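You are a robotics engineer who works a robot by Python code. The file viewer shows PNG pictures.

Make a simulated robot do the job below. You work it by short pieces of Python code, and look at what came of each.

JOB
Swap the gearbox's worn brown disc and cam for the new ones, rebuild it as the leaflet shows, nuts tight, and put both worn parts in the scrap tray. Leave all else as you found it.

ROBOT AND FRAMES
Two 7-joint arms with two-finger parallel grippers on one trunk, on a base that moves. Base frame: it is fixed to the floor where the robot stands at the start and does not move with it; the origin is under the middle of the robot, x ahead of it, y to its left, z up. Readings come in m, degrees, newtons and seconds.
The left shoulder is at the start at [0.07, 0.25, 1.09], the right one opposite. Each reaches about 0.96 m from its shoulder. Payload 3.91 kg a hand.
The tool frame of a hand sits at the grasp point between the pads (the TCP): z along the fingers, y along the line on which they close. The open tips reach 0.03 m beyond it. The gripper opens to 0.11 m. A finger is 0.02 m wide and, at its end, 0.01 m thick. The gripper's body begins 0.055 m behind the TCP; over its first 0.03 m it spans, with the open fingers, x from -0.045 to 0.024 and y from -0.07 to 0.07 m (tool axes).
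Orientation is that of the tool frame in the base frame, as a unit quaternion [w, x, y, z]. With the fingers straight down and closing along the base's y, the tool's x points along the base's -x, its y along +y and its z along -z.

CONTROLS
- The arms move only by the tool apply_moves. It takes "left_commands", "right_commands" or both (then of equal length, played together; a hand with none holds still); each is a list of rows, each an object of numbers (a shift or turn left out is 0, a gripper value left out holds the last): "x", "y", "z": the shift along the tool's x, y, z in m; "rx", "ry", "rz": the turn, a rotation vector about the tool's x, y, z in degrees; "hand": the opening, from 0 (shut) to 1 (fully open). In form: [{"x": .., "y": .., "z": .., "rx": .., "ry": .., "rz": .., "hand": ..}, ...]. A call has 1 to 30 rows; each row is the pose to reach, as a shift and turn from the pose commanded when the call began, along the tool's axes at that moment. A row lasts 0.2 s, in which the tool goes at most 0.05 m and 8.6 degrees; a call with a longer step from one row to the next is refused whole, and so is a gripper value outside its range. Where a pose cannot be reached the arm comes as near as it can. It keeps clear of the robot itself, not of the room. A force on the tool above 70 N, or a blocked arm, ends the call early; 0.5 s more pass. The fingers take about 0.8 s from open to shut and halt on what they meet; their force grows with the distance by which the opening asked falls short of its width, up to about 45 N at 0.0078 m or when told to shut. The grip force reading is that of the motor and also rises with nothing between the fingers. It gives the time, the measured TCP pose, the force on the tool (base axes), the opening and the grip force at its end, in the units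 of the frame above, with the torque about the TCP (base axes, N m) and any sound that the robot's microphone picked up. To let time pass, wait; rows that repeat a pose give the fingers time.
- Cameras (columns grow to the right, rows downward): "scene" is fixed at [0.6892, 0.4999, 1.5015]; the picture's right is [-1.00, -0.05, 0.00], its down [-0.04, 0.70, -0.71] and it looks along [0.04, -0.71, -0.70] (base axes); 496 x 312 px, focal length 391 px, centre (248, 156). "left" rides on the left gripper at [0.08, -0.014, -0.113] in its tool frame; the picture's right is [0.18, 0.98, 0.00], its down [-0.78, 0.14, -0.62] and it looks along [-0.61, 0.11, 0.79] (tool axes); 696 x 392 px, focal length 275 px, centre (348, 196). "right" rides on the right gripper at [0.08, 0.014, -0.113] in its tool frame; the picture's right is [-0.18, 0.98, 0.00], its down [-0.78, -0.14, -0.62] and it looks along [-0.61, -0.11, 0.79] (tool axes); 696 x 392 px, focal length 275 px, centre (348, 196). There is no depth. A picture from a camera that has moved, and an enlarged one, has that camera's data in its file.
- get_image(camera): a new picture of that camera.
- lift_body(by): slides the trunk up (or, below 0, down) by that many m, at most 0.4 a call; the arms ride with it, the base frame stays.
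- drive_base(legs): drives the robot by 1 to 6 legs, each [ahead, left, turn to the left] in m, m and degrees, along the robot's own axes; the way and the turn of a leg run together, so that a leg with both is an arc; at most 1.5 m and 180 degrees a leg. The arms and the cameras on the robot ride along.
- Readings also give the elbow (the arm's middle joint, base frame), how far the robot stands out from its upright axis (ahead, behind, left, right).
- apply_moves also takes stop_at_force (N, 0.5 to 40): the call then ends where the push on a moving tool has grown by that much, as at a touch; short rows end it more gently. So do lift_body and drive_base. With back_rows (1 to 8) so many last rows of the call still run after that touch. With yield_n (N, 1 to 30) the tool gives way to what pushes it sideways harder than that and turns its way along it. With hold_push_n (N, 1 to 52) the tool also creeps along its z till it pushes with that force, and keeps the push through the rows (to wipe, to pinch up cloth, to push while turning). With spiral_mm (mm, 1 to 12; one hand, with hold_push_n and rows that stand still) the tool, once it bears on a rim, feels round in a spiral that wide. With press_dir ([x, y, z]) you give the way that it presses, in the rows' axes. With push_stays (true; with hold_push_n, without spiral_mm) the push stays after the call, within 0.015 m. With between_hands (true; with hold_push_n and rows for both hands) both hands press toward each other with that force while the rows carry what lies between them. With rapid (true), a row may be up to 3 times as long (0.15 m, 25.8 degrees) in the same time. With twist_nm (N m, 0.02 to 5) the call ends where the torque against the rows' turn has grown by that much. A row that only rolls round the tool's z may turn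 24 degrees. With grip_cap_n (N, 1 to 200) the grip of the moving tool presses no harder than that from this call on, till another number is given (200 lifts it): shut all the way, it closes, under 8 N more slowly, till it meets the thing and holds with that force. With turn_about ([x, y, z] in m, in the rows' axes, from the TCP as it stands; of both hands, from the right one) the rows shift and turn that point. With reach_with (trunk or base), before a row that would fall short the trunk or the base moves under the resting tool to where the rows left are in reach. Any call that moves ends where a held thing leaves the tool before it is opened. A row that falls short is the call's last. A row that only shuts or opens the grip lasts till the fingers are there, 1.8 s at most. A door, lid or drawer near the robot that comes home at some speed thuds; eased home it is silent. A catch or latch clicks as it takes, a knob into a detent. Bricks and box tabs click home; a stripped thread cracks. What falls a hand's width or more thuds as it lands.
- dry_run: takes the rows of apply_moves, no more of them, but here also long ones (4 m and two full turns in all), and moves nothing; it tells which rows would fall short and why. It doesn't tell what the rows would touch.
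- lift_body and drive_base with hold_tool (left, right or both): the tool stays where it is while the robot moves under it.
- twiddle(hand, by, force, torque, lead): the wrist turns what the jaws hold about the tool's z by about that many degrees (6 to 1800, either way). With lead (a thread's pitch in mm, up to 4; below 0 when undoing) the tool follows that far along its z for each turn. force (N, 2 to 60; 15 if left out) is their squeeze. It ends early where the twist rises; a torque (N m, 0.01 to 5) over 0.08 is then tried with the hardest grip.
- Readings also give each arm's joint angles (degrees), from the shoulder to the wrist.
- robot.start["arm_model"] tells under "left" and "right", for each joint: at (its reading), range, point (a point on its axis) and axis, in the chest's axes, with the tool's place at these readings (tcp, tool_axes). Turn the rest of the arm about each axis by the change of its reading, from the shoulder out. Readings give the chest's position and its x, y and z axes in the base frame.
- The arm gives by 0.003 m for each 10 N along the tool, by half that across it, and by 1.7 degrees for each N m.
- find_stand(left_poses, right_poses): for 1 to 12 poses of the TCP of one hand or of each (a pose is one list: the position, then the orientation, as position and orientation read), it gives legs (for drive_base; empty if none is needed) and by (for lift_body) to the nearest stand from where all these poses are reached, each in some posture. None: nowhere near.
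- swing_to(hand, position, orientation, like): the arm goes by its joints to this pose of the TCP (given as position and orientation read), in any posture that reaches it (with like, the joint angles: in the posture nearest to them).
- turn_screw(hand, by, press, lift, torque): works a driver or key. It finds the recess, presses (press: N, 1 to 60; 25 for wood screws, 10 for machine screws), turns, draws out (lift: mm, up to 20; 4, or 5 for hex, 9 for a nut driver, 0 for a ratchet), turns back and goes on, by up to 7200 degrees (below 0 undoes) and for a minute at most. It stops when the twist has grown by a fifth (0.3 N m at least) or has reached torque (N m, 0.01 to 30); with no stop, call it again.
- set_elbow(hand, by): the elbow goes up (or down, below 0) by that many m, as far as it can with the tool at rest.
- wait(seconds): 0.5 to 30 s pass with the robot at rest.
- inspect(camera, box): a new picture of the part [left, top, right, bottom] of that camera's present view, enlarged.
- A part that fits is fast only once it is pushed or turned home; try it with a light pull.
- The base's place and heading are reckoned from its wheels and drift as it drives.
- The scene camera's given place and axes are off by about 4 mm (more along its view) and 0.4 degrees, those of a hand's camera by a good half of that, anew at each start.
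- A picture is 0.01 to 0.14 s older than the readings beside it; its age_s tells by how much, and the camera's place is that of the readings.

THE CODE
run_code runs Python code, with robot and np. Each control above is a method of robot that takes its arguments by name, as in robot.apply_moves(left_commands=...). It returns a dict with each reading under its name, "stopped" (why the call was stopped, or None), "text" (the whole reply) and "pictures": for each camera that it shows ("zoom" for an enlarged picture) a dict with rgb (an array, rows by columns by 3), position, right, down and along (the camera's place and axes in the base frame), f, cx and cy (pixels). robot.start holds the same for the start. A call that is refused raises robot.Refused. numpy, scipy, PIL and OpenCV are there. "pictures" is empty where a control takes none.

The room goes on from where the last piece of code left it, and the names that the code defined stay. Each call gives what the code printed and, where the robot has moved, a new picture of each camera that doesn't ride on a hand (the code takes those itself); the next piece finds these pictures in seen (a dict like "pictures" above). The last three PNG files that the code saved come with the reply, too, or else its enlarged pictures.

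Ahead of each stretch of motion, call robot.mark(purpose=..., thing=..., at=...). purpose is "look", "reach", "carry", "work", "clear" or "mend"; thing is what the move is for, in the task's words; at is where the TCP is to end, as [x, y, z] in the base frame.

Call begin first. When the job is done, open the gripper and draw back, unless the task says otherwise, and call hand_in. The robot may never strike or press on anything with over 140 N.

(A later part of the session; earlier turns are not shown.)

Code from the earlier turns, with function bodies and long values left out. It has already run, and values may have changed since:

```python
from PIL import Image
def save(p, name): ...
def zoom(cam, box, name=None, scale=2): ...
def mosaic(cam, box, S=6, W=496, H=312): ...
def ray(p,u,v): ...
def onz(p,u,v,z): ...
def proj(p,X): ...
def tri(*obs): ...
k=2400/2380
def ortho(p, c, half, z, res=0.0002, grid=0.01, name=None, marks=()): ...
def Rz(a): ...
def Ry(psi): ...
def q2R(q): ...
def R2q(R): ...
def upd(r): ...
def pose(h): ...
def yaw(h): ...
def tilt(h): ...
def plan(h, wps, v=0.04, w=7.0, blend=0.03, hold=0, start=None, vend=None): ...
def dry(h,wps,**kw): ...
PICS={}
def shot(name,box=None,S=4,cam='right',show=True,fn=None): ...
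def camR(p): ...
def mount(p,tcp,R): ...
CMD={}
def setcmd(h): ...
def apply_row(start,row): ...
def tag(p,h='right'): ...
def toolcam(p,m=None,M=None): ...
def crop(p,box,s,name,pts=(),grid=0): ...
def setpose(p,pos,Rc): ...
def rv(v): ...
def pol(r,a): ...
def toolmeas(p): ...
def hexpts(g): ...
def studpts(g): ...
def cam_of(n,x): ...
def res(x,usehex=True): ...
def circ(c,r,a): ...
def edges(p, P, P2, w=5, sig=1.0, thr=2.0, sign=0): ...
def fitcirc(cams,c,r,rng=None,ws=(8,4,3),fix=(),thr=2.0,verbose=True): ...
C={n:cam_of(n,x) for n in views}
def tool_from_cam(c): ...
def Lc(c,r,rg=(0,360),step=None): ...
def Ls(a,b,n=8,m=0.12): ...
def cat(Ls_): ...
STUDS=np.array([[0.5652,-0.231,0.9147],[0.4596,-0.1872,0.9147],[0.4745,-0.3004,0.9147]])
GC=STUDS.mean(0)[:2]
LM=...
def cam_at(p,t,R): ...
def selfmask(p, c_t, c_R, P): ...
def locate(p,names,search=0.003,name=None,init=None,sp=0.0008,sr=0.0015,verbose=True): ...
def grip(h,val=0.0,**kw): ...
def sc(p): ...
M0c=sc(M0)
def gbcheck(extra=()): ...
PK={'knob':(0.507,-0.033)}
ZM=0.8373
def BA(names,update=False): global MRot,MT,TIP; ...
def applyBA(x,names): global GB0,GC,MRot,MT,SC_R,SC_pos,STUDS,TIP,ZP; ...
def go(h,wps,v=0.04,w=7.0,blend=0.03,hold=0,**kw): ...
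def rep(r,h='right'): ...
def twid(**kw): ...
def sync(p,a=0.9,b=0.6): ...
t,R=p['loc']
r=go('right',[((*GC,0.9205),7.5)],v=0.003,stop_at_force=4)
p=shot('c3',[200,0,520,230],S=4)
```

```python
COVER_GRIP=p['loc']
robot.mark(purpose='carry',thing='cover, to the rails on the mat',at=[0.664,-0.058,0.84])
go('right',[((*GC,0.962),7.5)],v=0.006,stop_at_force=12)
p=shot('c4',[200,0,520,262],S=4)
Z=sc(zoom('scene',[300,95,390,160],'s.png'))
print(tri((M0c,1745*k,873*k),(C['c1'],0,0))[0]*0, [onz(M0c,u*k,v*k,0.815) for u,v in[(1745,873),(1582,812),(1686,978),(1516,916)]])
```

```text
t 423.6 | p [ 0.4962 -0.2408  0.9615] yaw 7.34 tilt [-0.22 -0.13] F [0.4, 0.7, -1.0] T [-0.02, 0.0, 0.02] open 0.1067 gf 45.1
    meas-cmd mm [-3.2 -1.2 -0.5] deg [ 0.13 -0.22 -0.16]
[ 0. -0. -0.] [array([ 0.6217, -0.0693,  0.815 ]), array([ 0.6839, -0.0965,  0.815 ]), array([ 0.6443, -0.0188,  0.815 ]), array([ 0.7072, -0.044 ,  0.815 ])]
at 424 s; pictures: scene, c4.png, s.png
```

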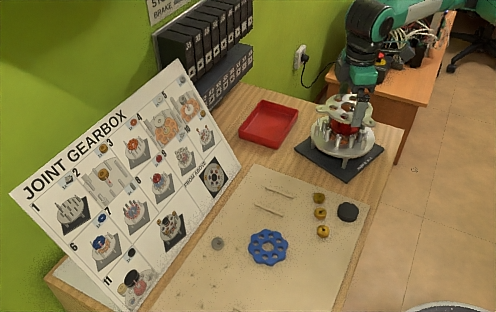

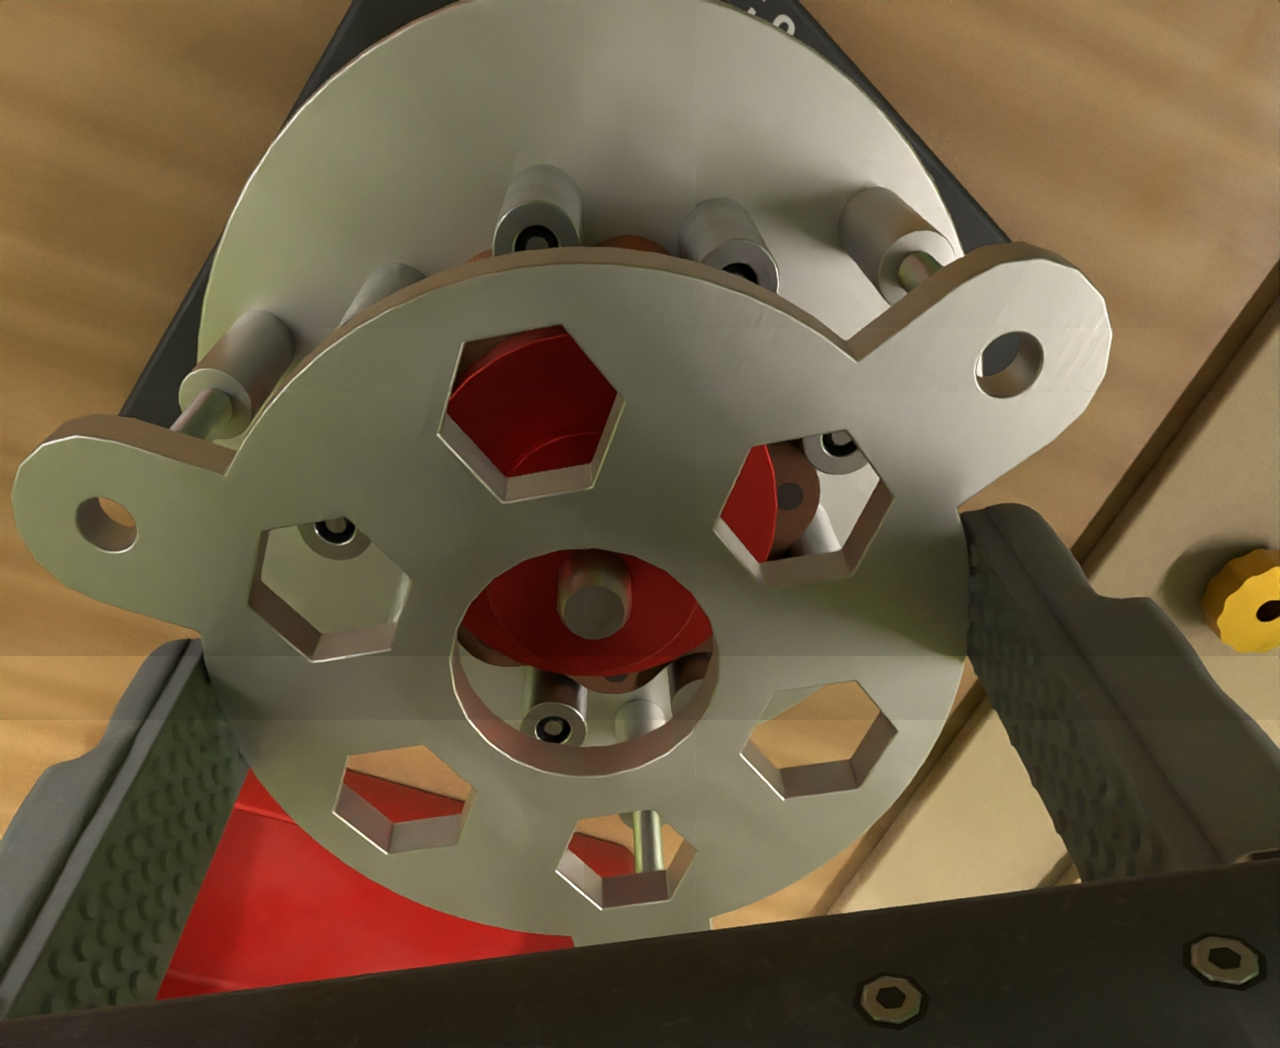

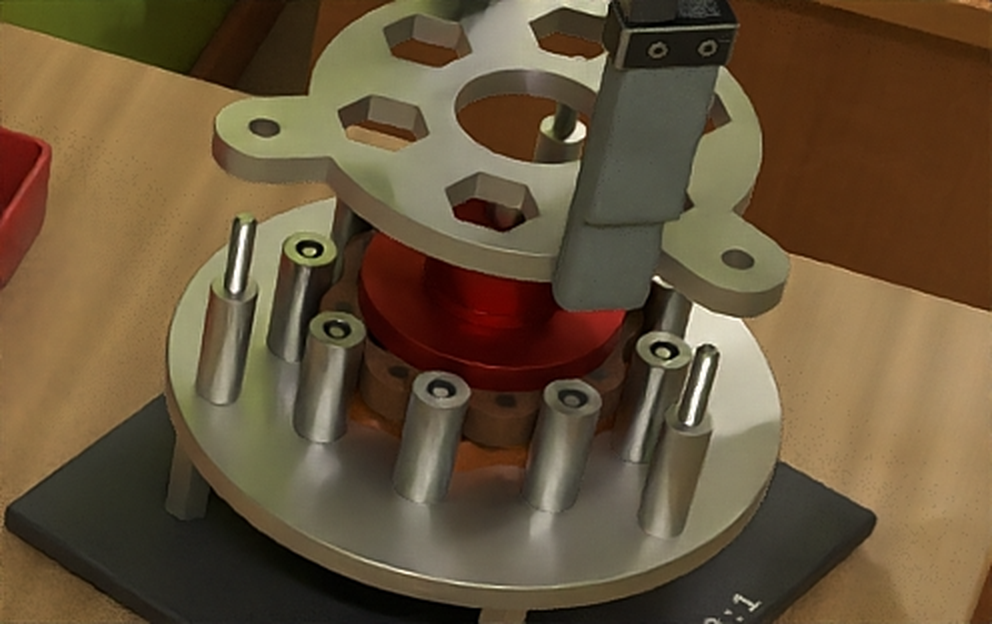

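```python
PK['cover']=(0.665,-0.058)
go('right',[((0.505,-0.232,0.978),7.5),((*PK['cover'],0.96),7.5),((*PK['cover'],0.851),7.5)],blend=0.05,v=0.035)
r=go('right',[((*PK['cover'],0.836),7.5)],v=0.002,stop_at_force=4)
p=shot('c5',[170,0,530,262],S=4)
MS3=sc(mosaic('scene',[300,100,390,170])); PICS['s3']=MS3; Image.fromarray(MS3['rgb']).resize((1350,1050),Image.LANCZOS).save('s.png')
```

```text
t 427.0 | p [ 0.6634 -0.0574  0.8529] yaw 7.34 tilt [-0.22 -0.13] F [0.0, 0.1, -0.8] T [-0.02, 0.01, 0.0] open 0.1067 gf 45.4
    meas-cmd mm [-1.6  0.6  1.9] deg [ 0.13 -0.22 -0.16]
t 429.1 | p [ 0.6637 -0.0588  0.8443] yaw 7.34 tilt [-0.22 -0.13] F [0.4, 0.3, -0.8] T [-0.02, 0.05, 0.0] open 0.1067 gf 44.6
    stopped in row 8 (right hand): the force on the tool changed by as much as was asked; the commanded pose now lies on the row's line, as far along as the tool got
    meas-cmd mm [-1.3 -0.8  8.3] deg [ 0.13 -0.22 -0.16]
    (cmd z reset)
at 429 s; pictures: scene, c5.png, s.png
```

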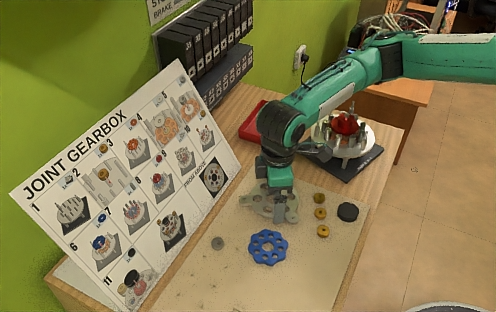

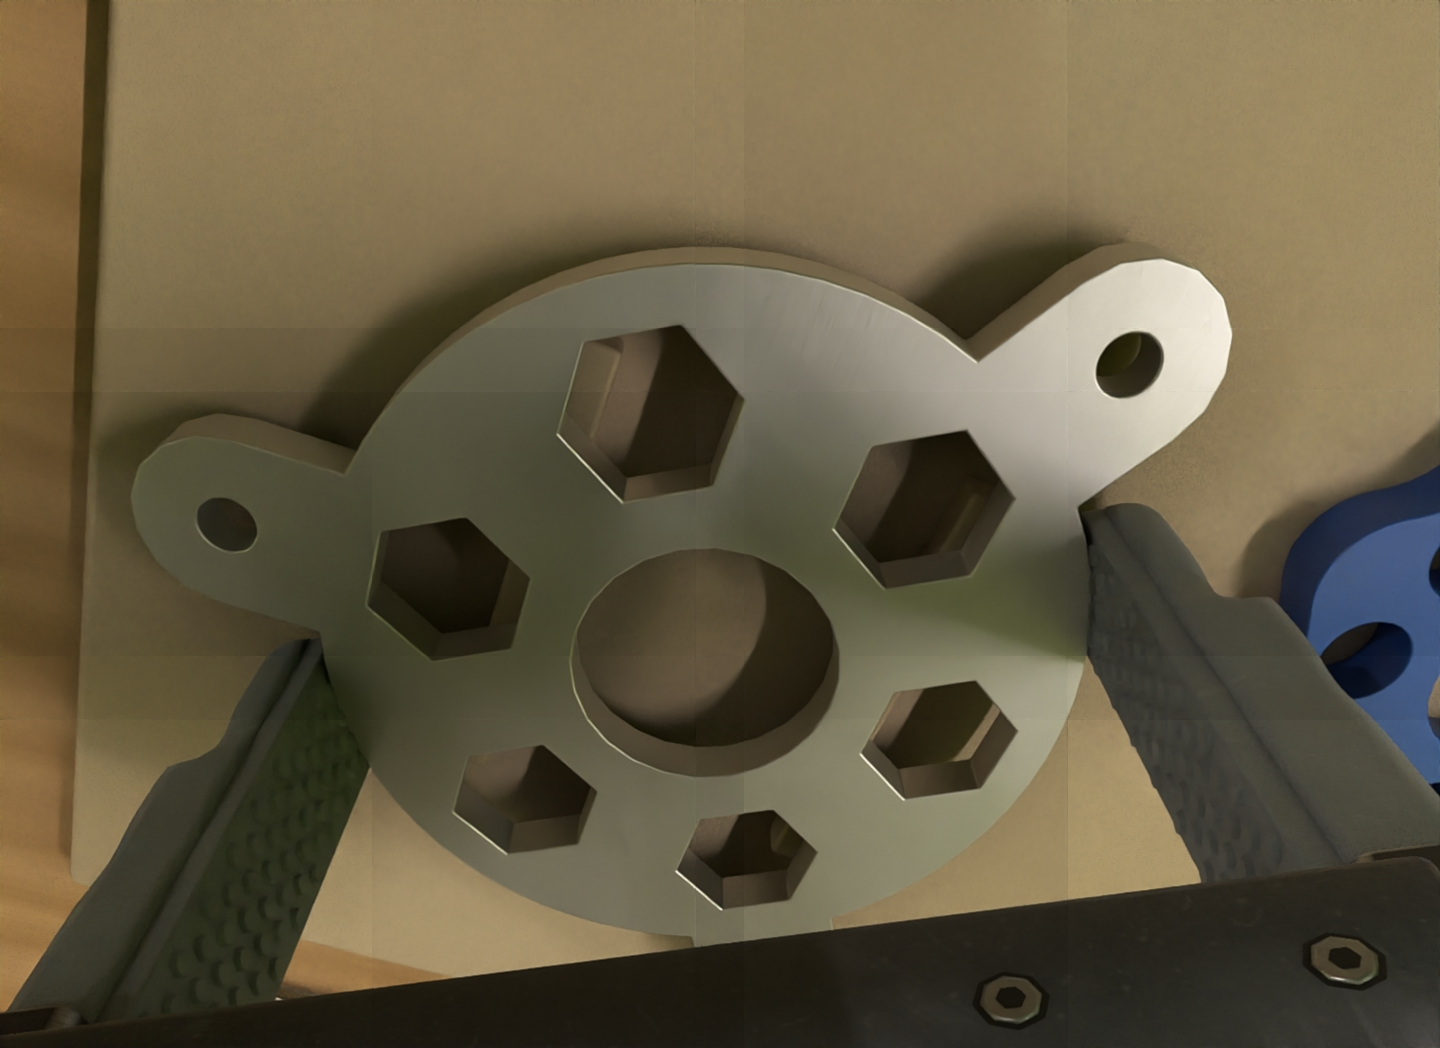

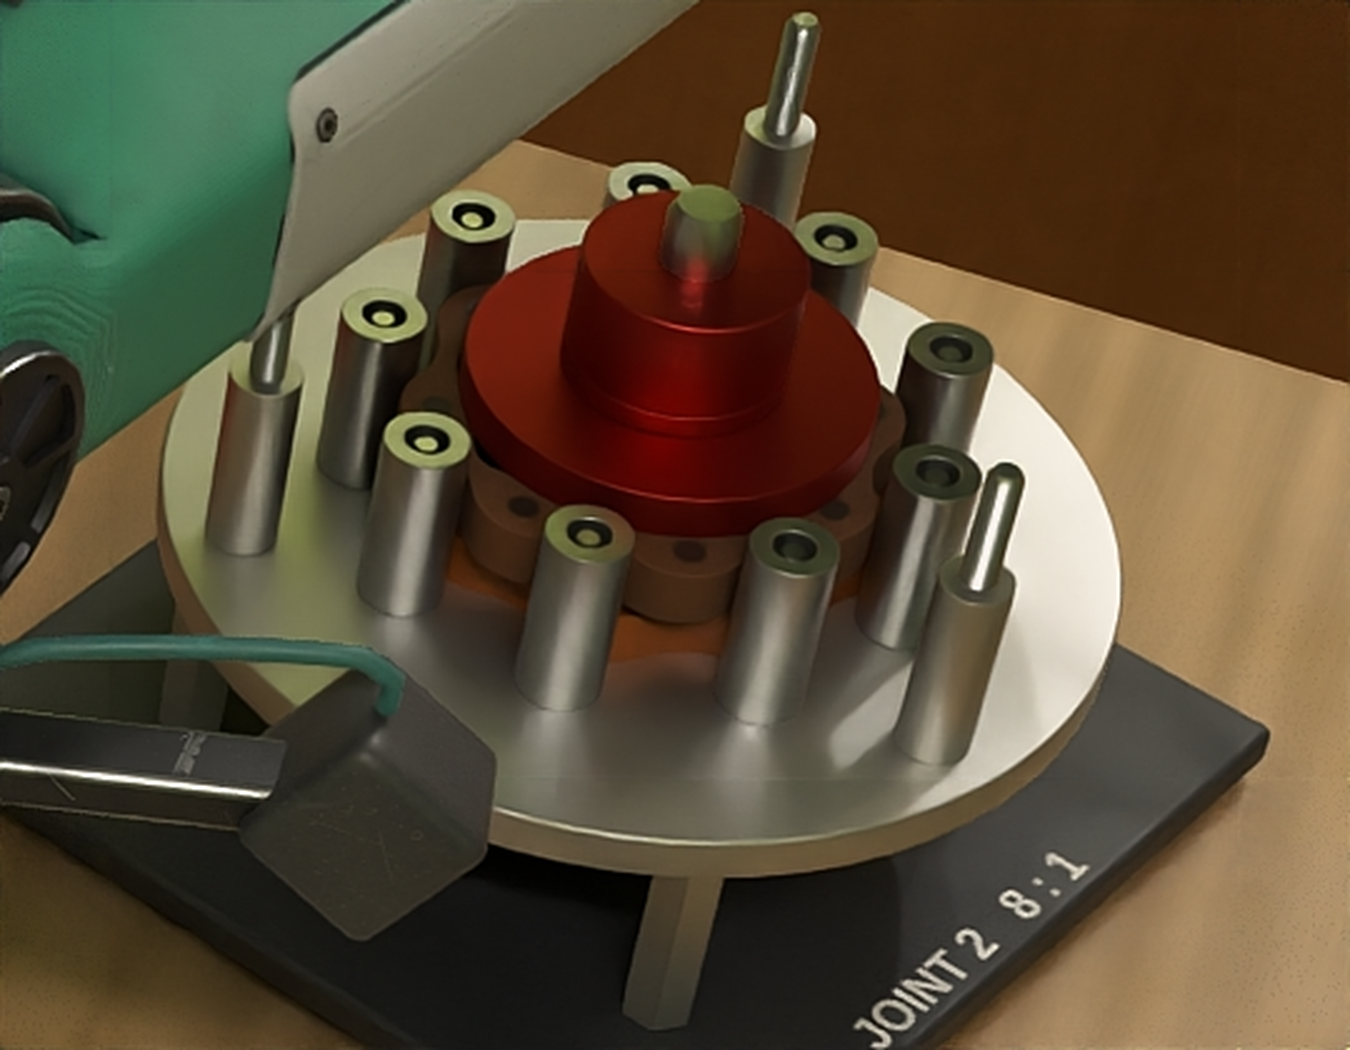

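```python
robot.mark(purpose='clear',thing='cover',at=[*PK['cover'],0.87])
grip('right',0.11)
PK['coverZ']=CMD['right'][0][2]
robot.mark(purpose='reach',thing='red carrier',at=[*GC,0.9265])
go('right',[((*PK['cover'],0.865),7.5,0.11),((*PK['cover'],0.92),7.5,0.11),((0.60,-0.13,0.985),7.5,0.07),((*GC,0.985),7.5,0.05),((*GC,0.958),7.5,0.05)],blend=0.03,v=0.035)
p=shot('d1',[170,0,530,262],S=4)
```

```text
t 429.4 | p [ 0.6649 -0.0597  0.844 ] yaw 7.34 tilt [-0.11 -0.12] F [-0.1, -0.3, -0.9] T [-0.06, 0.0, 0.0] open 0.1099 gf 0.1
t 432.7 | p [ 0.4983 -0.2395  0.957 ] yaw 7.45 tilt [-0.12  0.11] F [0.5, 0.7, -0.1] T [0.0, -0.01, -0.01] open 0.0505 gf 0.0
    meas-cmd mm [-1.1  0.1 -1. ] deg [-0.11 -0.12 -0.05]
at 433 s; pictures: scene, d1.png
```

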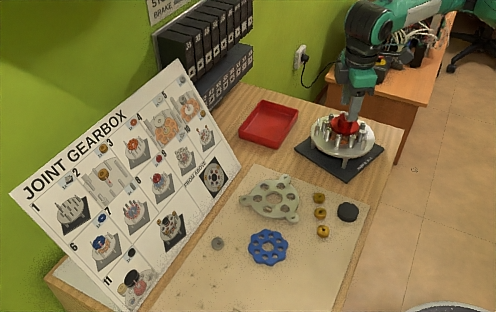

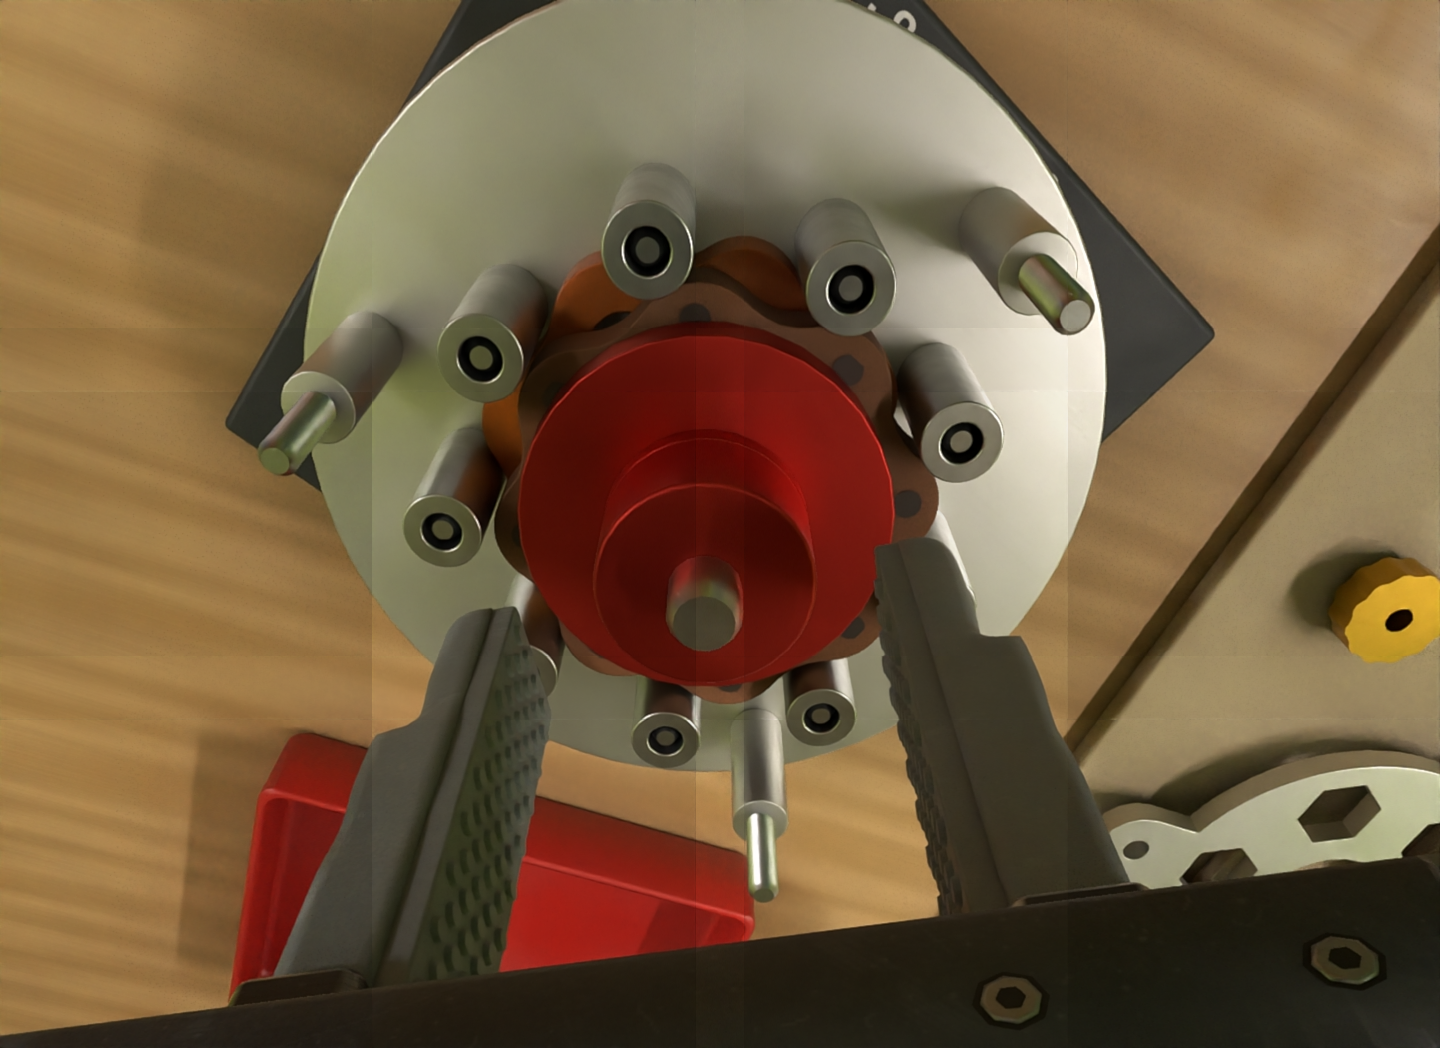

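```python
for k_ in range(3): LM['stud%d'%k_]=Lc(STUDS[k_],0.002)
fitcirc([C['n10'],C['c1'],C['c2'],C['n11']],STUDS[1],0.002,ws=(3,2))
fitcirc([C['c1'],C['c2'],C['c3']],STUDS[2],0.002,ws=(3,2),fix='z')
C['d1']=locate(p,['plate','stud0','stud1','stud2'],search=0.003)
s3=MS3
for a,b in [((647,249),(950,352)),((851,288),(936,470)),((961,441),(795,544)),((821,715),(427,438)),((666,737),(383,313)),((481,356),(836,238))]:
    X,e=tri((C['d1'],*a),(s3,b[0]/2.5-.3,b[1]/2.5-.3)); d=X[:2]-GC; print(X,np.round(e,4),np.hypot(*d).round(4),np.degrees(np.arctan2(d[1],d[0])).round(1))
for z,r_ in [(0.922,0.005),(0.912,0.0175),(0.891,0.032)]:
    for dz in(-0.002,0,0.002): fitcirc([C['d1'],s3],(*GC,z+dz),r_,ws=(6,4,3))
```

```text
circle [ 0.4593 -0.1869  0.9149  0.002 ] n 449 med px 0.29
circle [ 0.4743 -0.3002  0.9148  0.002 ] n 293 med px 0.27
located [ 0.4977 -0.239   0.9569] rot [-0.12 -0.18  7.42] | vs meas mm [-0.59  0.17 -0.09] vs cmd mm [-1.65  0.58 -1.06] n 177 med 0.46
[ 0.4537 -0.2456  0.89  ] [0.0001 0.0001] 0.046 -172.5
[ 0.4606 -0.215   0.891 ] [0.0003 0.0003] 0.0459 147.6
[ 0.4853 -0.196   0.8911] [0.0002 0.0002] 0.0458 107.9
[ 0.5397 -0.2186  0.8907] [0.0004 0.0004] 0.0455 27.5
[ 0.5439 -0.2497  0.8905] [0.0005 0.0005] 0.0457 -12.7
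[ 0.4681 -0.2734  0.8906] [0.0003 0.0003] 0.046 -132.9
circle [ 0.4985 -0.2391  0.9222  0.0058] n 155 med px 0.90
circle [ 0.499  -0.2392  0.9238  0.0047] n 227 med px 0.24
circle [ 0.499  -0.2392  0.9238  0.0047] n 226 med px 0.24
circle [ 0.499  -0.2394  0.9123  0.0176] n 194 med px 0.36
circle [ 0.4992 -0.2392  0.9126  0.0173] n 190 med px 0.50
circle [ 0.4992 -0.2392  0.9126  0.0173] n 189 med px 0.49
circle [ 0.4991 -0.2391  0.8903  0.0328] n 207 med px 0.48
circle [ 0.4991 -0.2391  0.8903  0.0328] n 207 med px 0.47
circle [ 0.4991 -0.2391  0.8903  0.0328] n 208 med px 0.44
at 433 s; pictures: none, as the robot has not moved
```

```python
A0=7.45
def pin(k_,z=0.8905): return np.array([*GC,z])+pol(0.046,A0+20+40*k_)
for k_ in (2,3,4,5,6,0,8):
    a=fitcirc([C['d1']],pin(k_),0.0018,fix='z',ws=(4,3),verbose=False); b=fitcirc([C['d1']],pin(k_),0.0067,fix='z',ws=(5,3),verbose=False); c_=fitcirc([C['d1']],pin(k_),0.0036,fix='z',ws=(4,3),verbose=False)
    print(k_,((a[:2]-pin(k_)[:2])*1e3).round(2),a[3].round(5),((b[:2]-pin(k_)[:2])*1e3).round(2),b[3].round(5),((c_[:2]-pin(k_)[:2])*1e3).round(2),c_[3].round(5))
for k_ in range(3):
    s_=np.array([*GC,0.894])+pol(0.066,A0+120*k_)
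    print(fitcirc([C['d1'],s3],s_,0.006,ws=(5,3),verbose=False)-np.r_[s_[:2],0,0])
print(fitcirc([C['d1'],s3],pin(3),0.0067,ws=(4,3)),fitcirc([C['d1'],s3],pin(0),0.0067,ws=(4,3)))
```

```text
2 [-0.26 -0.14] 0.00182 [ 0.12 -0.07] 0.00677 [0.02 0.01] 0.00352
3 [-0.14 -0.06] 0.00182 [ 0.11 -0.16] 0.00676 [0.05 0.02] 0.00351
4 [-0.11  0.05] 0.00181 [ 0.24 -0.08] 0.00667 [ 0.05 -0.04] 0.00349
5 [-0.2   0.17] 0.00182 [0.11 0.16] 0.00678 [-0.02  0.  ] 0.0035
6 [-0.41  0.27] 0.00183 [0.06 0.23] 0.0068 [-0.08  0.09] 0.00346
0 [-0.62 -0.09] 0.00181 [-0.11 -0.2 ] 0.00679 [-0.15  0.02] 0.00344
8 [-0.79  0.11] 0.00184 [ 0.16 -0.04] 0.00667 [-0.22  0.05] 0.00342
[-0.0003 -0.0002  0.8931  0.0057]
[0.0001 0.     0.893  0.0059]
[0.     0.     0.8926 0.0059]
circle [ 0.4607 -0.215   0.8907  0.0068] n 235 med px 0.47
circle [ 0.54   -0.2187  0.8908  0.0068] n 237 med px 0.32
[ 0.4607 -0.215   0.8907  0.0068] [ 0.54   -0.2187  0.8908  0.0068]
at 433 s; pictures: none, as the robot has not moved
```

```python
STUDS=np.array([np.array([*GC,0.9148])+pol(0.066,A0+120*k_) for k_ in range(3)])
for k_ in range(3): LM['stud%d'%k_]=Lc(STUDS[k_],0.002,step=15); LM['post%d'%k_]=Lc((*STUDS[k_][:2],0.893),0.0059,step=15)
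for k_ in range(9):
    LM['rol%d'%k_]=cat([Lc(pin(k_,0.8907),0.00675,step=15),Lc(pin(k_,0.8907),0.0035,step=20)]); LM['pin%d'%k_]=Lc(pin(k_,0.8895),0.0018,step=20)
BARE=['plate']+['stud%d'%i for i in range(3)]+['post%d'%i for i in range(3)]+['pin%d'%i for i in range(9)]
def OPEN(rol=range(9)): return BARE+['rol%d'%i for i in rol]
C['d1']=locate(p,OPEN(),search=0.003)
sync(p,0.7,0.5)
go('right',[((*GC,0.945),7.5,0.048),((*GC,0.9265),7.5,0.044)],v=0.015)
p=shot('d2',[190,0,510,230],S=4)
C['d2']=locate(p,OPEN(),search=0.003)
```

```text
located [ 0.4976 -0.239   0.9571] rot [-0.13 -0.22  7.44] | vs meas mm [-0.71  0.19  0.08] vs cmd mm [-1.77  0.6  -0.89] n 647 med 0.50
t 434.0 | p [ 0.4999 -0.2404  0.9261] yaw 7.45 tilt [-0. -0.] F [0.2, 0.0, 0.4] T [0.0, 0.04, 0.0] open 0.0444 gf 0.0
    meas-cmd mm [ 0.5 -0.8 -0.4] deg [-0.    0.   -0.05]
located [ 0.4986 -0.2399  0.9263] rot [ 0.07 -0.04  7.42] | vs meas mm [-0.31  1.11  0.4 ] vs cmd mm [-0.72 -0.34 -0.2 ] n 593 med 0.50
at 434 s; pictures: scene, d2.png
```

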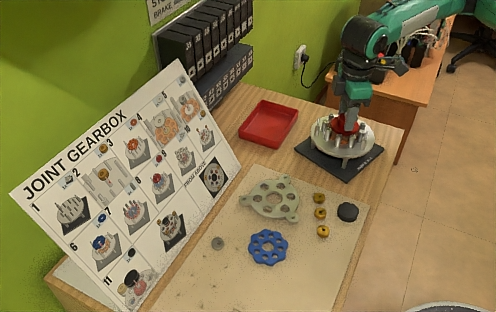

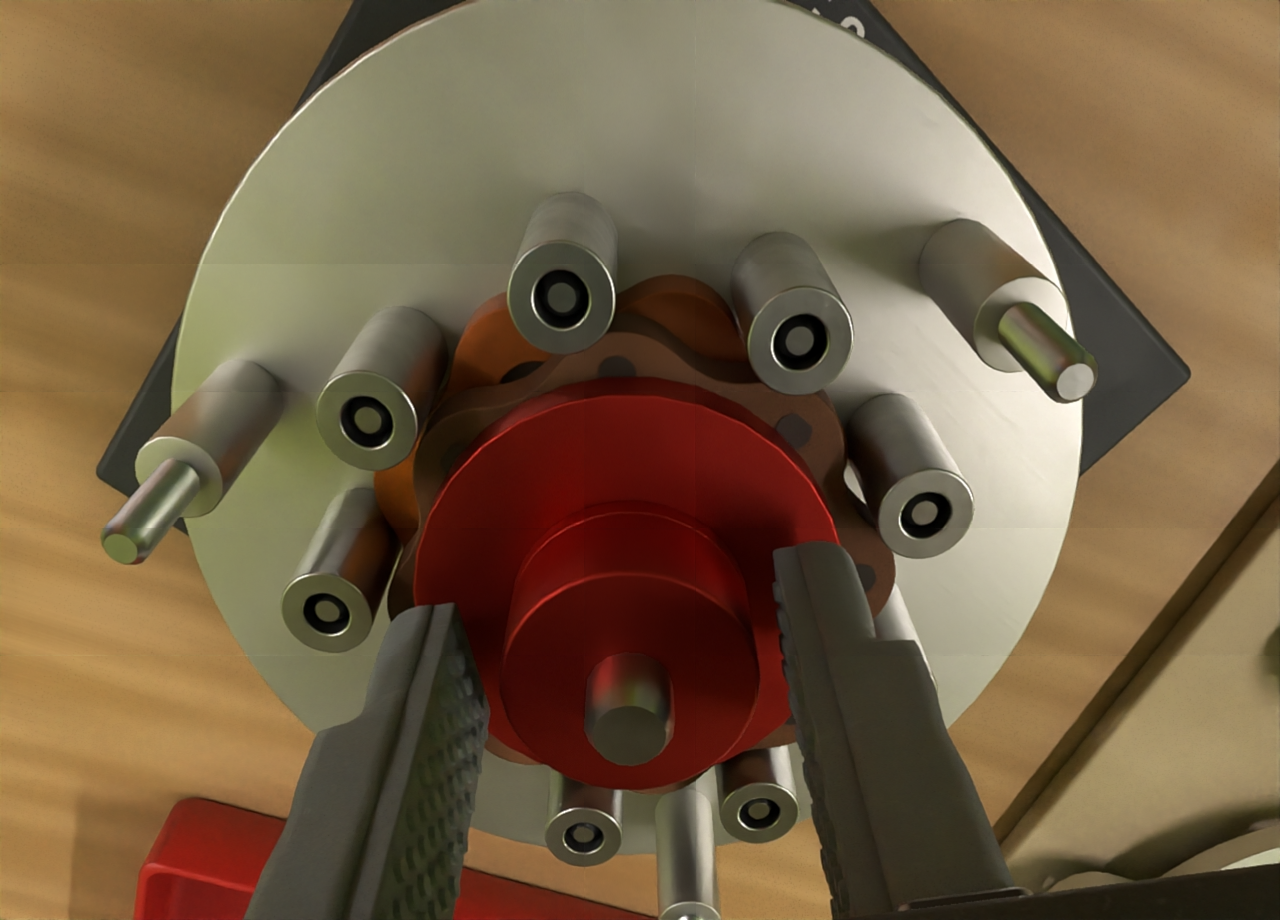

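```python
grip('right',0)
p=shot('d3',[190,0,510,230],S=4,show=False)
C['d3']=locate(p,OPEN(),search=0.003); CARR_GRIP=p['loc']
robot.mark(purpose='carry',thing='red carrier, to the mat',at=[0.59,0.09,0.878])
r=go('right',[((*GC,0.968),7.5)],v=0.006,stop_at_force=10)
p=shot('d4',[190,0,510,230],S=4)
C['d4']=locate(p,OPEN(),search=0.003)
MS4=sc(mosaic('scene',[305,98,387,150])); PICS['s4']=MS4; Image.fromarray(MS4['rgb']).resize((1476,936),Image.LANCZOS).save('s.png')
```

```text
t 434.6 | p [ 0.4999 -0.2408  0.9263] yaw 7.45 tilt [ 0.01 -0.11] F [-0.1, -0.4, 0.0] T [-0.01, -0.08, -0.02] open 0.0345 gf 45.1
located [ 0.4985 -0.2403  0.9265] rot [ 0.13 -0.    7.45] | vs meas mm [-1.32  0.57 -0.09] vs cmd mm [-0.85 -0.65  0.05] n 580 med 0.50
t 437.0 | p [ 0.4984 -0.2405  0.9674] yaw 7.45 tilt [ 0.12 -0.11] F [-0.6, 0.4, -2.0] T [0.0, 0.02, -0.02] open 0.0108 gf 44.5
    meas-cmd mm [-1.  -0.9 -0.6] deg [ 0.11  0.12 -0.05]
located [ 0.4991 -0.2412  0.9671] rot [0.13 0.07 7.45] | vs meas mm [ 0.42 -0.18 -0.36] vs cmd mm [-0.22 -1.57 -0.94] n 613 med 0.48
at 437 s; pictures: scene, d4.png, s.png
```

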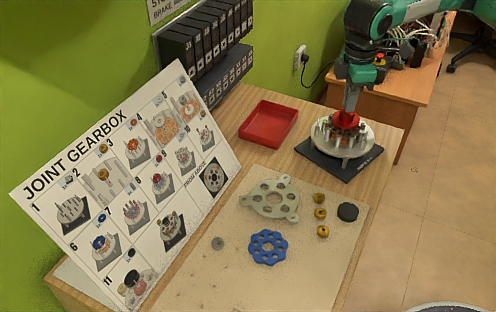

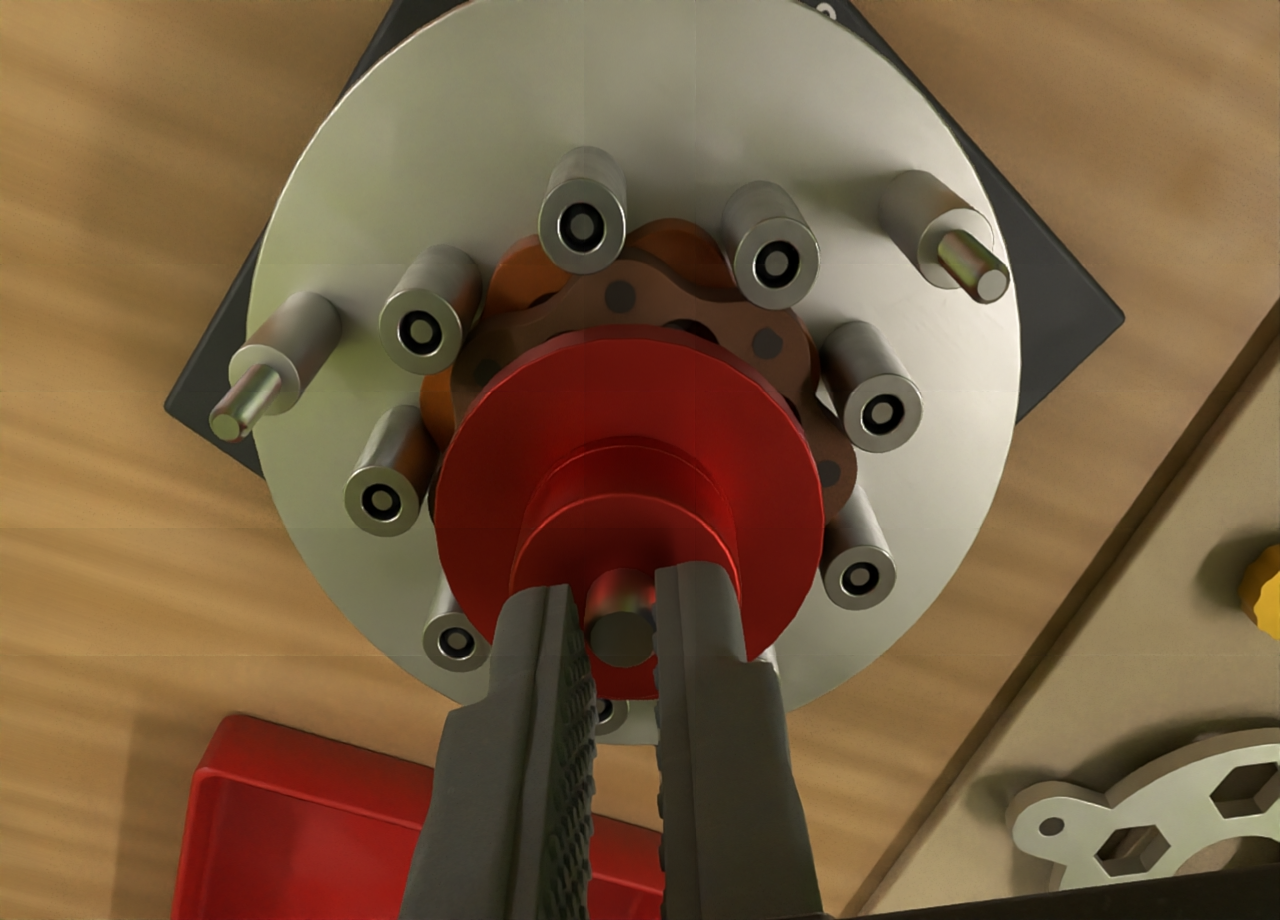

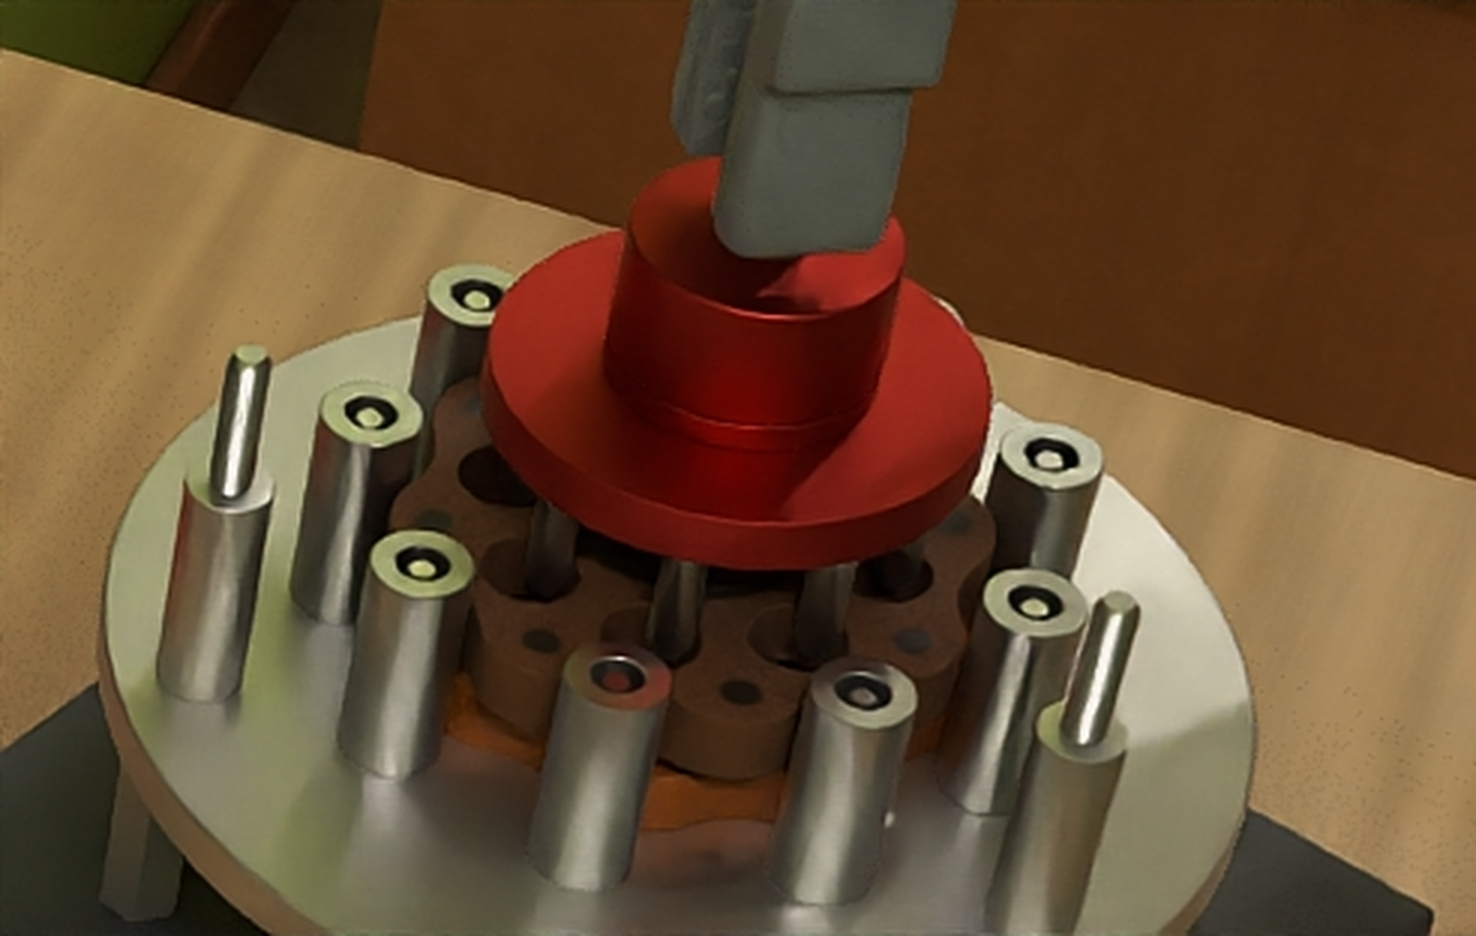

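```python
print(r['text'])
for z in (0.905,0.908,0.911): fitcirc([C['d4'],MS4],(*GC,z),0.0328,ws=(6,4,3),fix='r')
for z in (0.927,0.930,0.933): fitcirc([C['d4'],MS4],(*GC,z),0.0175,ws=(6,4,3),fix='r')
for z in (0.939,0.942): fitcirc([C['d4']],(*GC,z),0.0047,ws=(6,4,3),fix='xr')
save(PICS['d3'],'a.png')
z=zoom('right',[290,100,406,200],'b.png',scale=2)
z=zoom('scene',[330,102,366,126],'c.png',scale=2)
```

```text
t: 437.0
left_position: [0.4738, 0.4404, 1.0803]
left_orientation: [0.001, 0.003, 1.0, -0.001]
left_force: [-0.2, -0.5, -0.7]
left_ft_torque: [-0.02, 0.02, 0.0]
left_opening: 0.1101
left_grip_force: 0.0
left_joint angles: [95.9, 64.8, -75.8, 132.9, 105.3, -102.2, 70.1]
left_elbow: [0.3275, 0.7729, 1.183]
right_position: [0.4984, -0.2405, 0.9674]
right_orientation: [-0.001, -0.065, 0.998, 0.001]
right_force: [-0.6, 0.4, -2.0]
right_ft_torque: [0.0, 0.02, -0.02]
right_opening: 0.0108
right_grip_force: 44.5
right_joint angles: [58.5, 81.8, -56.9, 125.0, 87.5, -93.9, 34.2]
right_elbow: [0.2037, -0.4718, 1.1337]
right joints allow a turn about the tool's z of: [130.0, -200.0]
trunk travel left (down, up): [-0.599, 0.341]
robot x, y, heading: [0.0693, 0.1742, -0.1]
stands out: [0.485, 0.29, 0.676, 0.721]
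chest position: [0.0749, 0.1721, 1.1637]
chest axes: [[1.0, -0.0051, -0.0027], [0.0051, 1.0, 0.0005], [0.0027, -0.0005, 1.0]]
circle [ 0.4989 -0.2402  0.9075  0.0328] n 167 med px 0.73
circle [ 0.4988 -0.2403  0.908   0.0328] n 174 med px 0.79
circle [ 0.4991 -0.2403  0.9086  0.0328] n 125 med px 0.63
circle [ 0.4989 -0.2408  0.9297  0.0175] n 140 med px 0.43
circle [ 0.4989 -0.2408  0.93    0.0175] n 150 med px 0.63
circle [ 0.4992 -0.2402  0.9306  0.0175] n 120 med px 0.69
circle [ 0.4994 -0.2413  0.9401  0.0047] n 97 med px 0.23
circle [ 0.4994 -0.2401  0.9417  0.0047] n 27 med px 1.05
at 437 s; pictures: a.png, b.png, c.png
```

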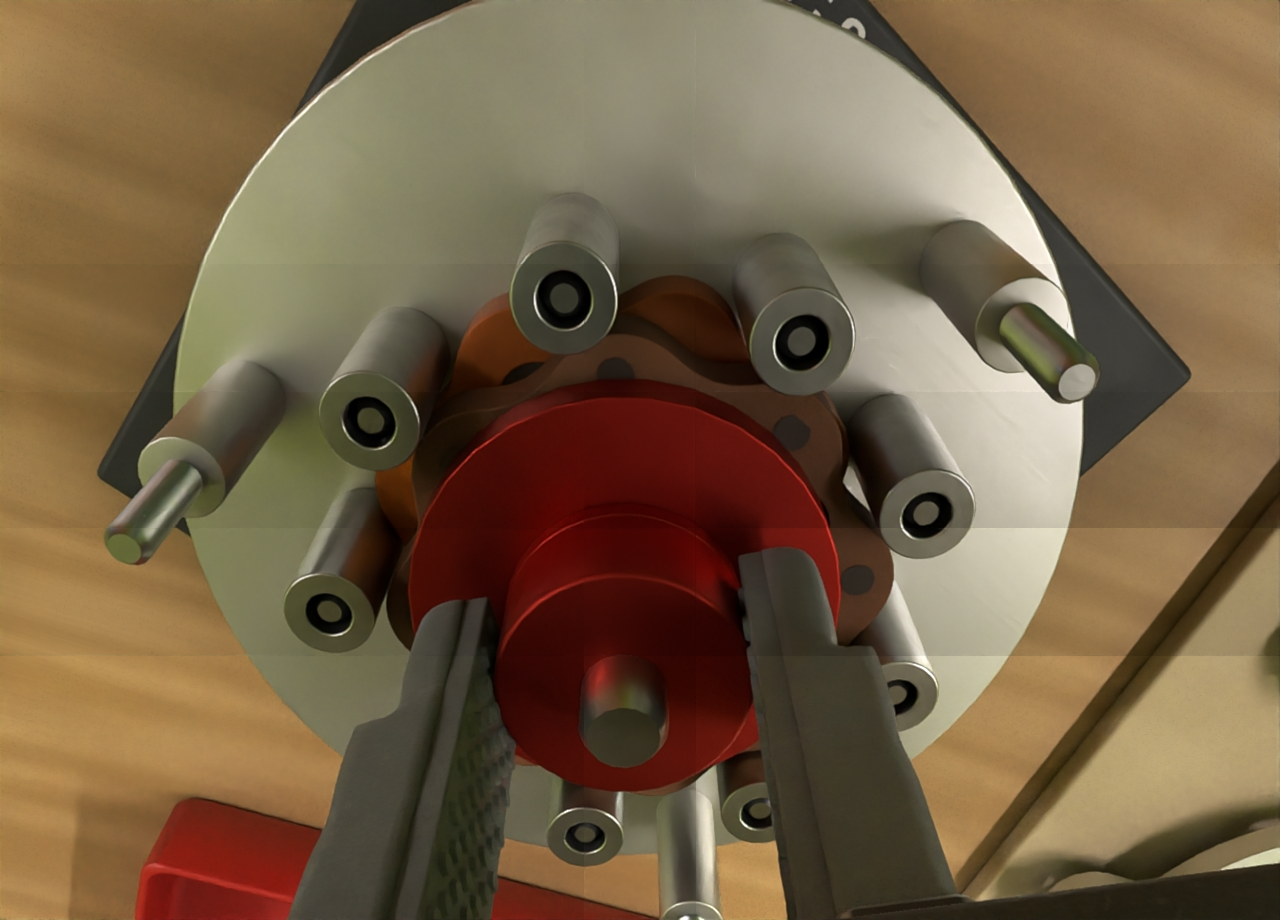

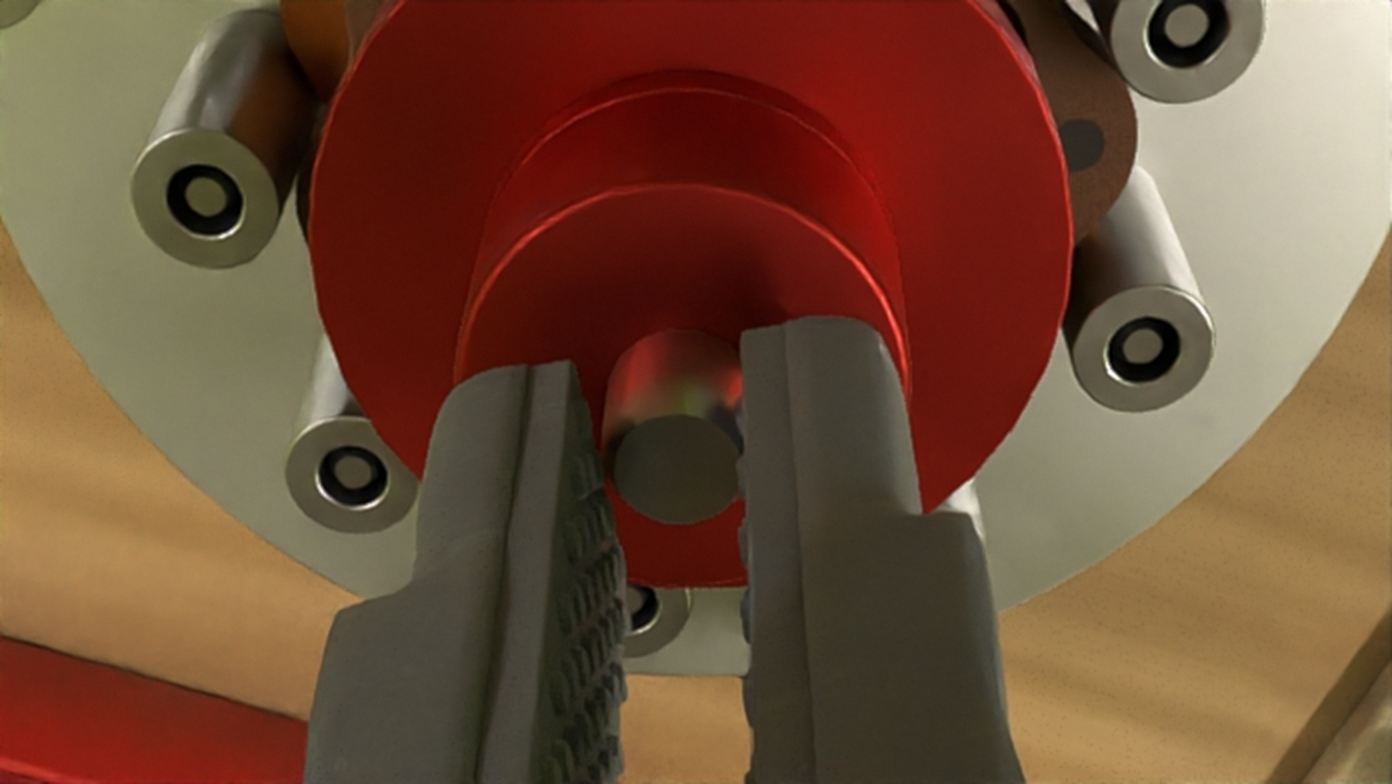

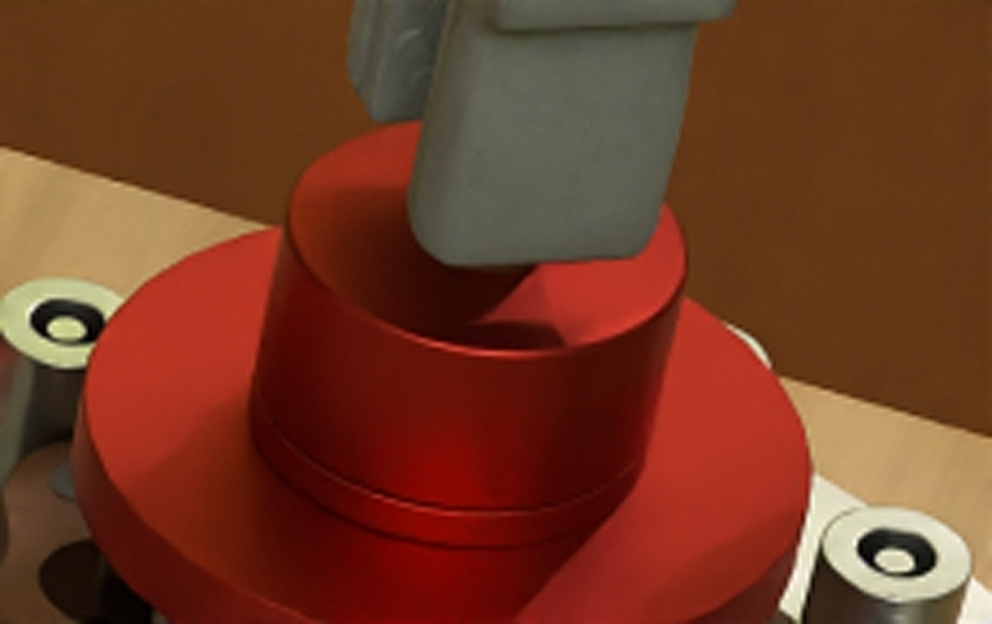

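```python
robot.mark(purpose='mend',thing='red carrier: lower it and grip its stub deeper',at=[*GC,0.9425])
sync(p,0.6,0.3); CMD['right'][0][2]=0.9671
r=go('right',[((*GC,0.963),7.5),((*GC,0.948),7.5)],v=0.003,stop_at_force=4)
p=shot('d5',[190,0,510,230],S=4)
C['d5']=locate(p,OPEN(),search=0.003)
MS=sc(mosaic('scene',[305,98,387,150])); Image.fromarray(MS['rgb']).resize((1476,936),Image.LANCZOS).save('s.png')
```

```text
t 439.4 | p [ 0.4992 -0.2419  0.9502] yaw 7.45 tilt [ 0.12 -0.11] F [-0.6, 0.8, -0.3] T [-0.02, 0.01, -0.05] open 0.0108 gf 45.1
    stopped in row 9 (right hand): the force on the tool changed by as much as was asked; the commanded pose now lies on the row's line, as far along as the tool got
    meas-cmd mm [-0.2 -2.3  2.2] deg [ 0.11  0.12 -0.05]
    (cmd z reset)
located [ 0.4999 -0.2407  0.9502] rot [0.15 0.1  7.43] | vs meas mm [0.19 0.72 0.16] vs cmd mm [ 0.57 -1.12  0.01] n 591 med 0.50
at 439 s; pictures: scene, d5.png, s.png
```

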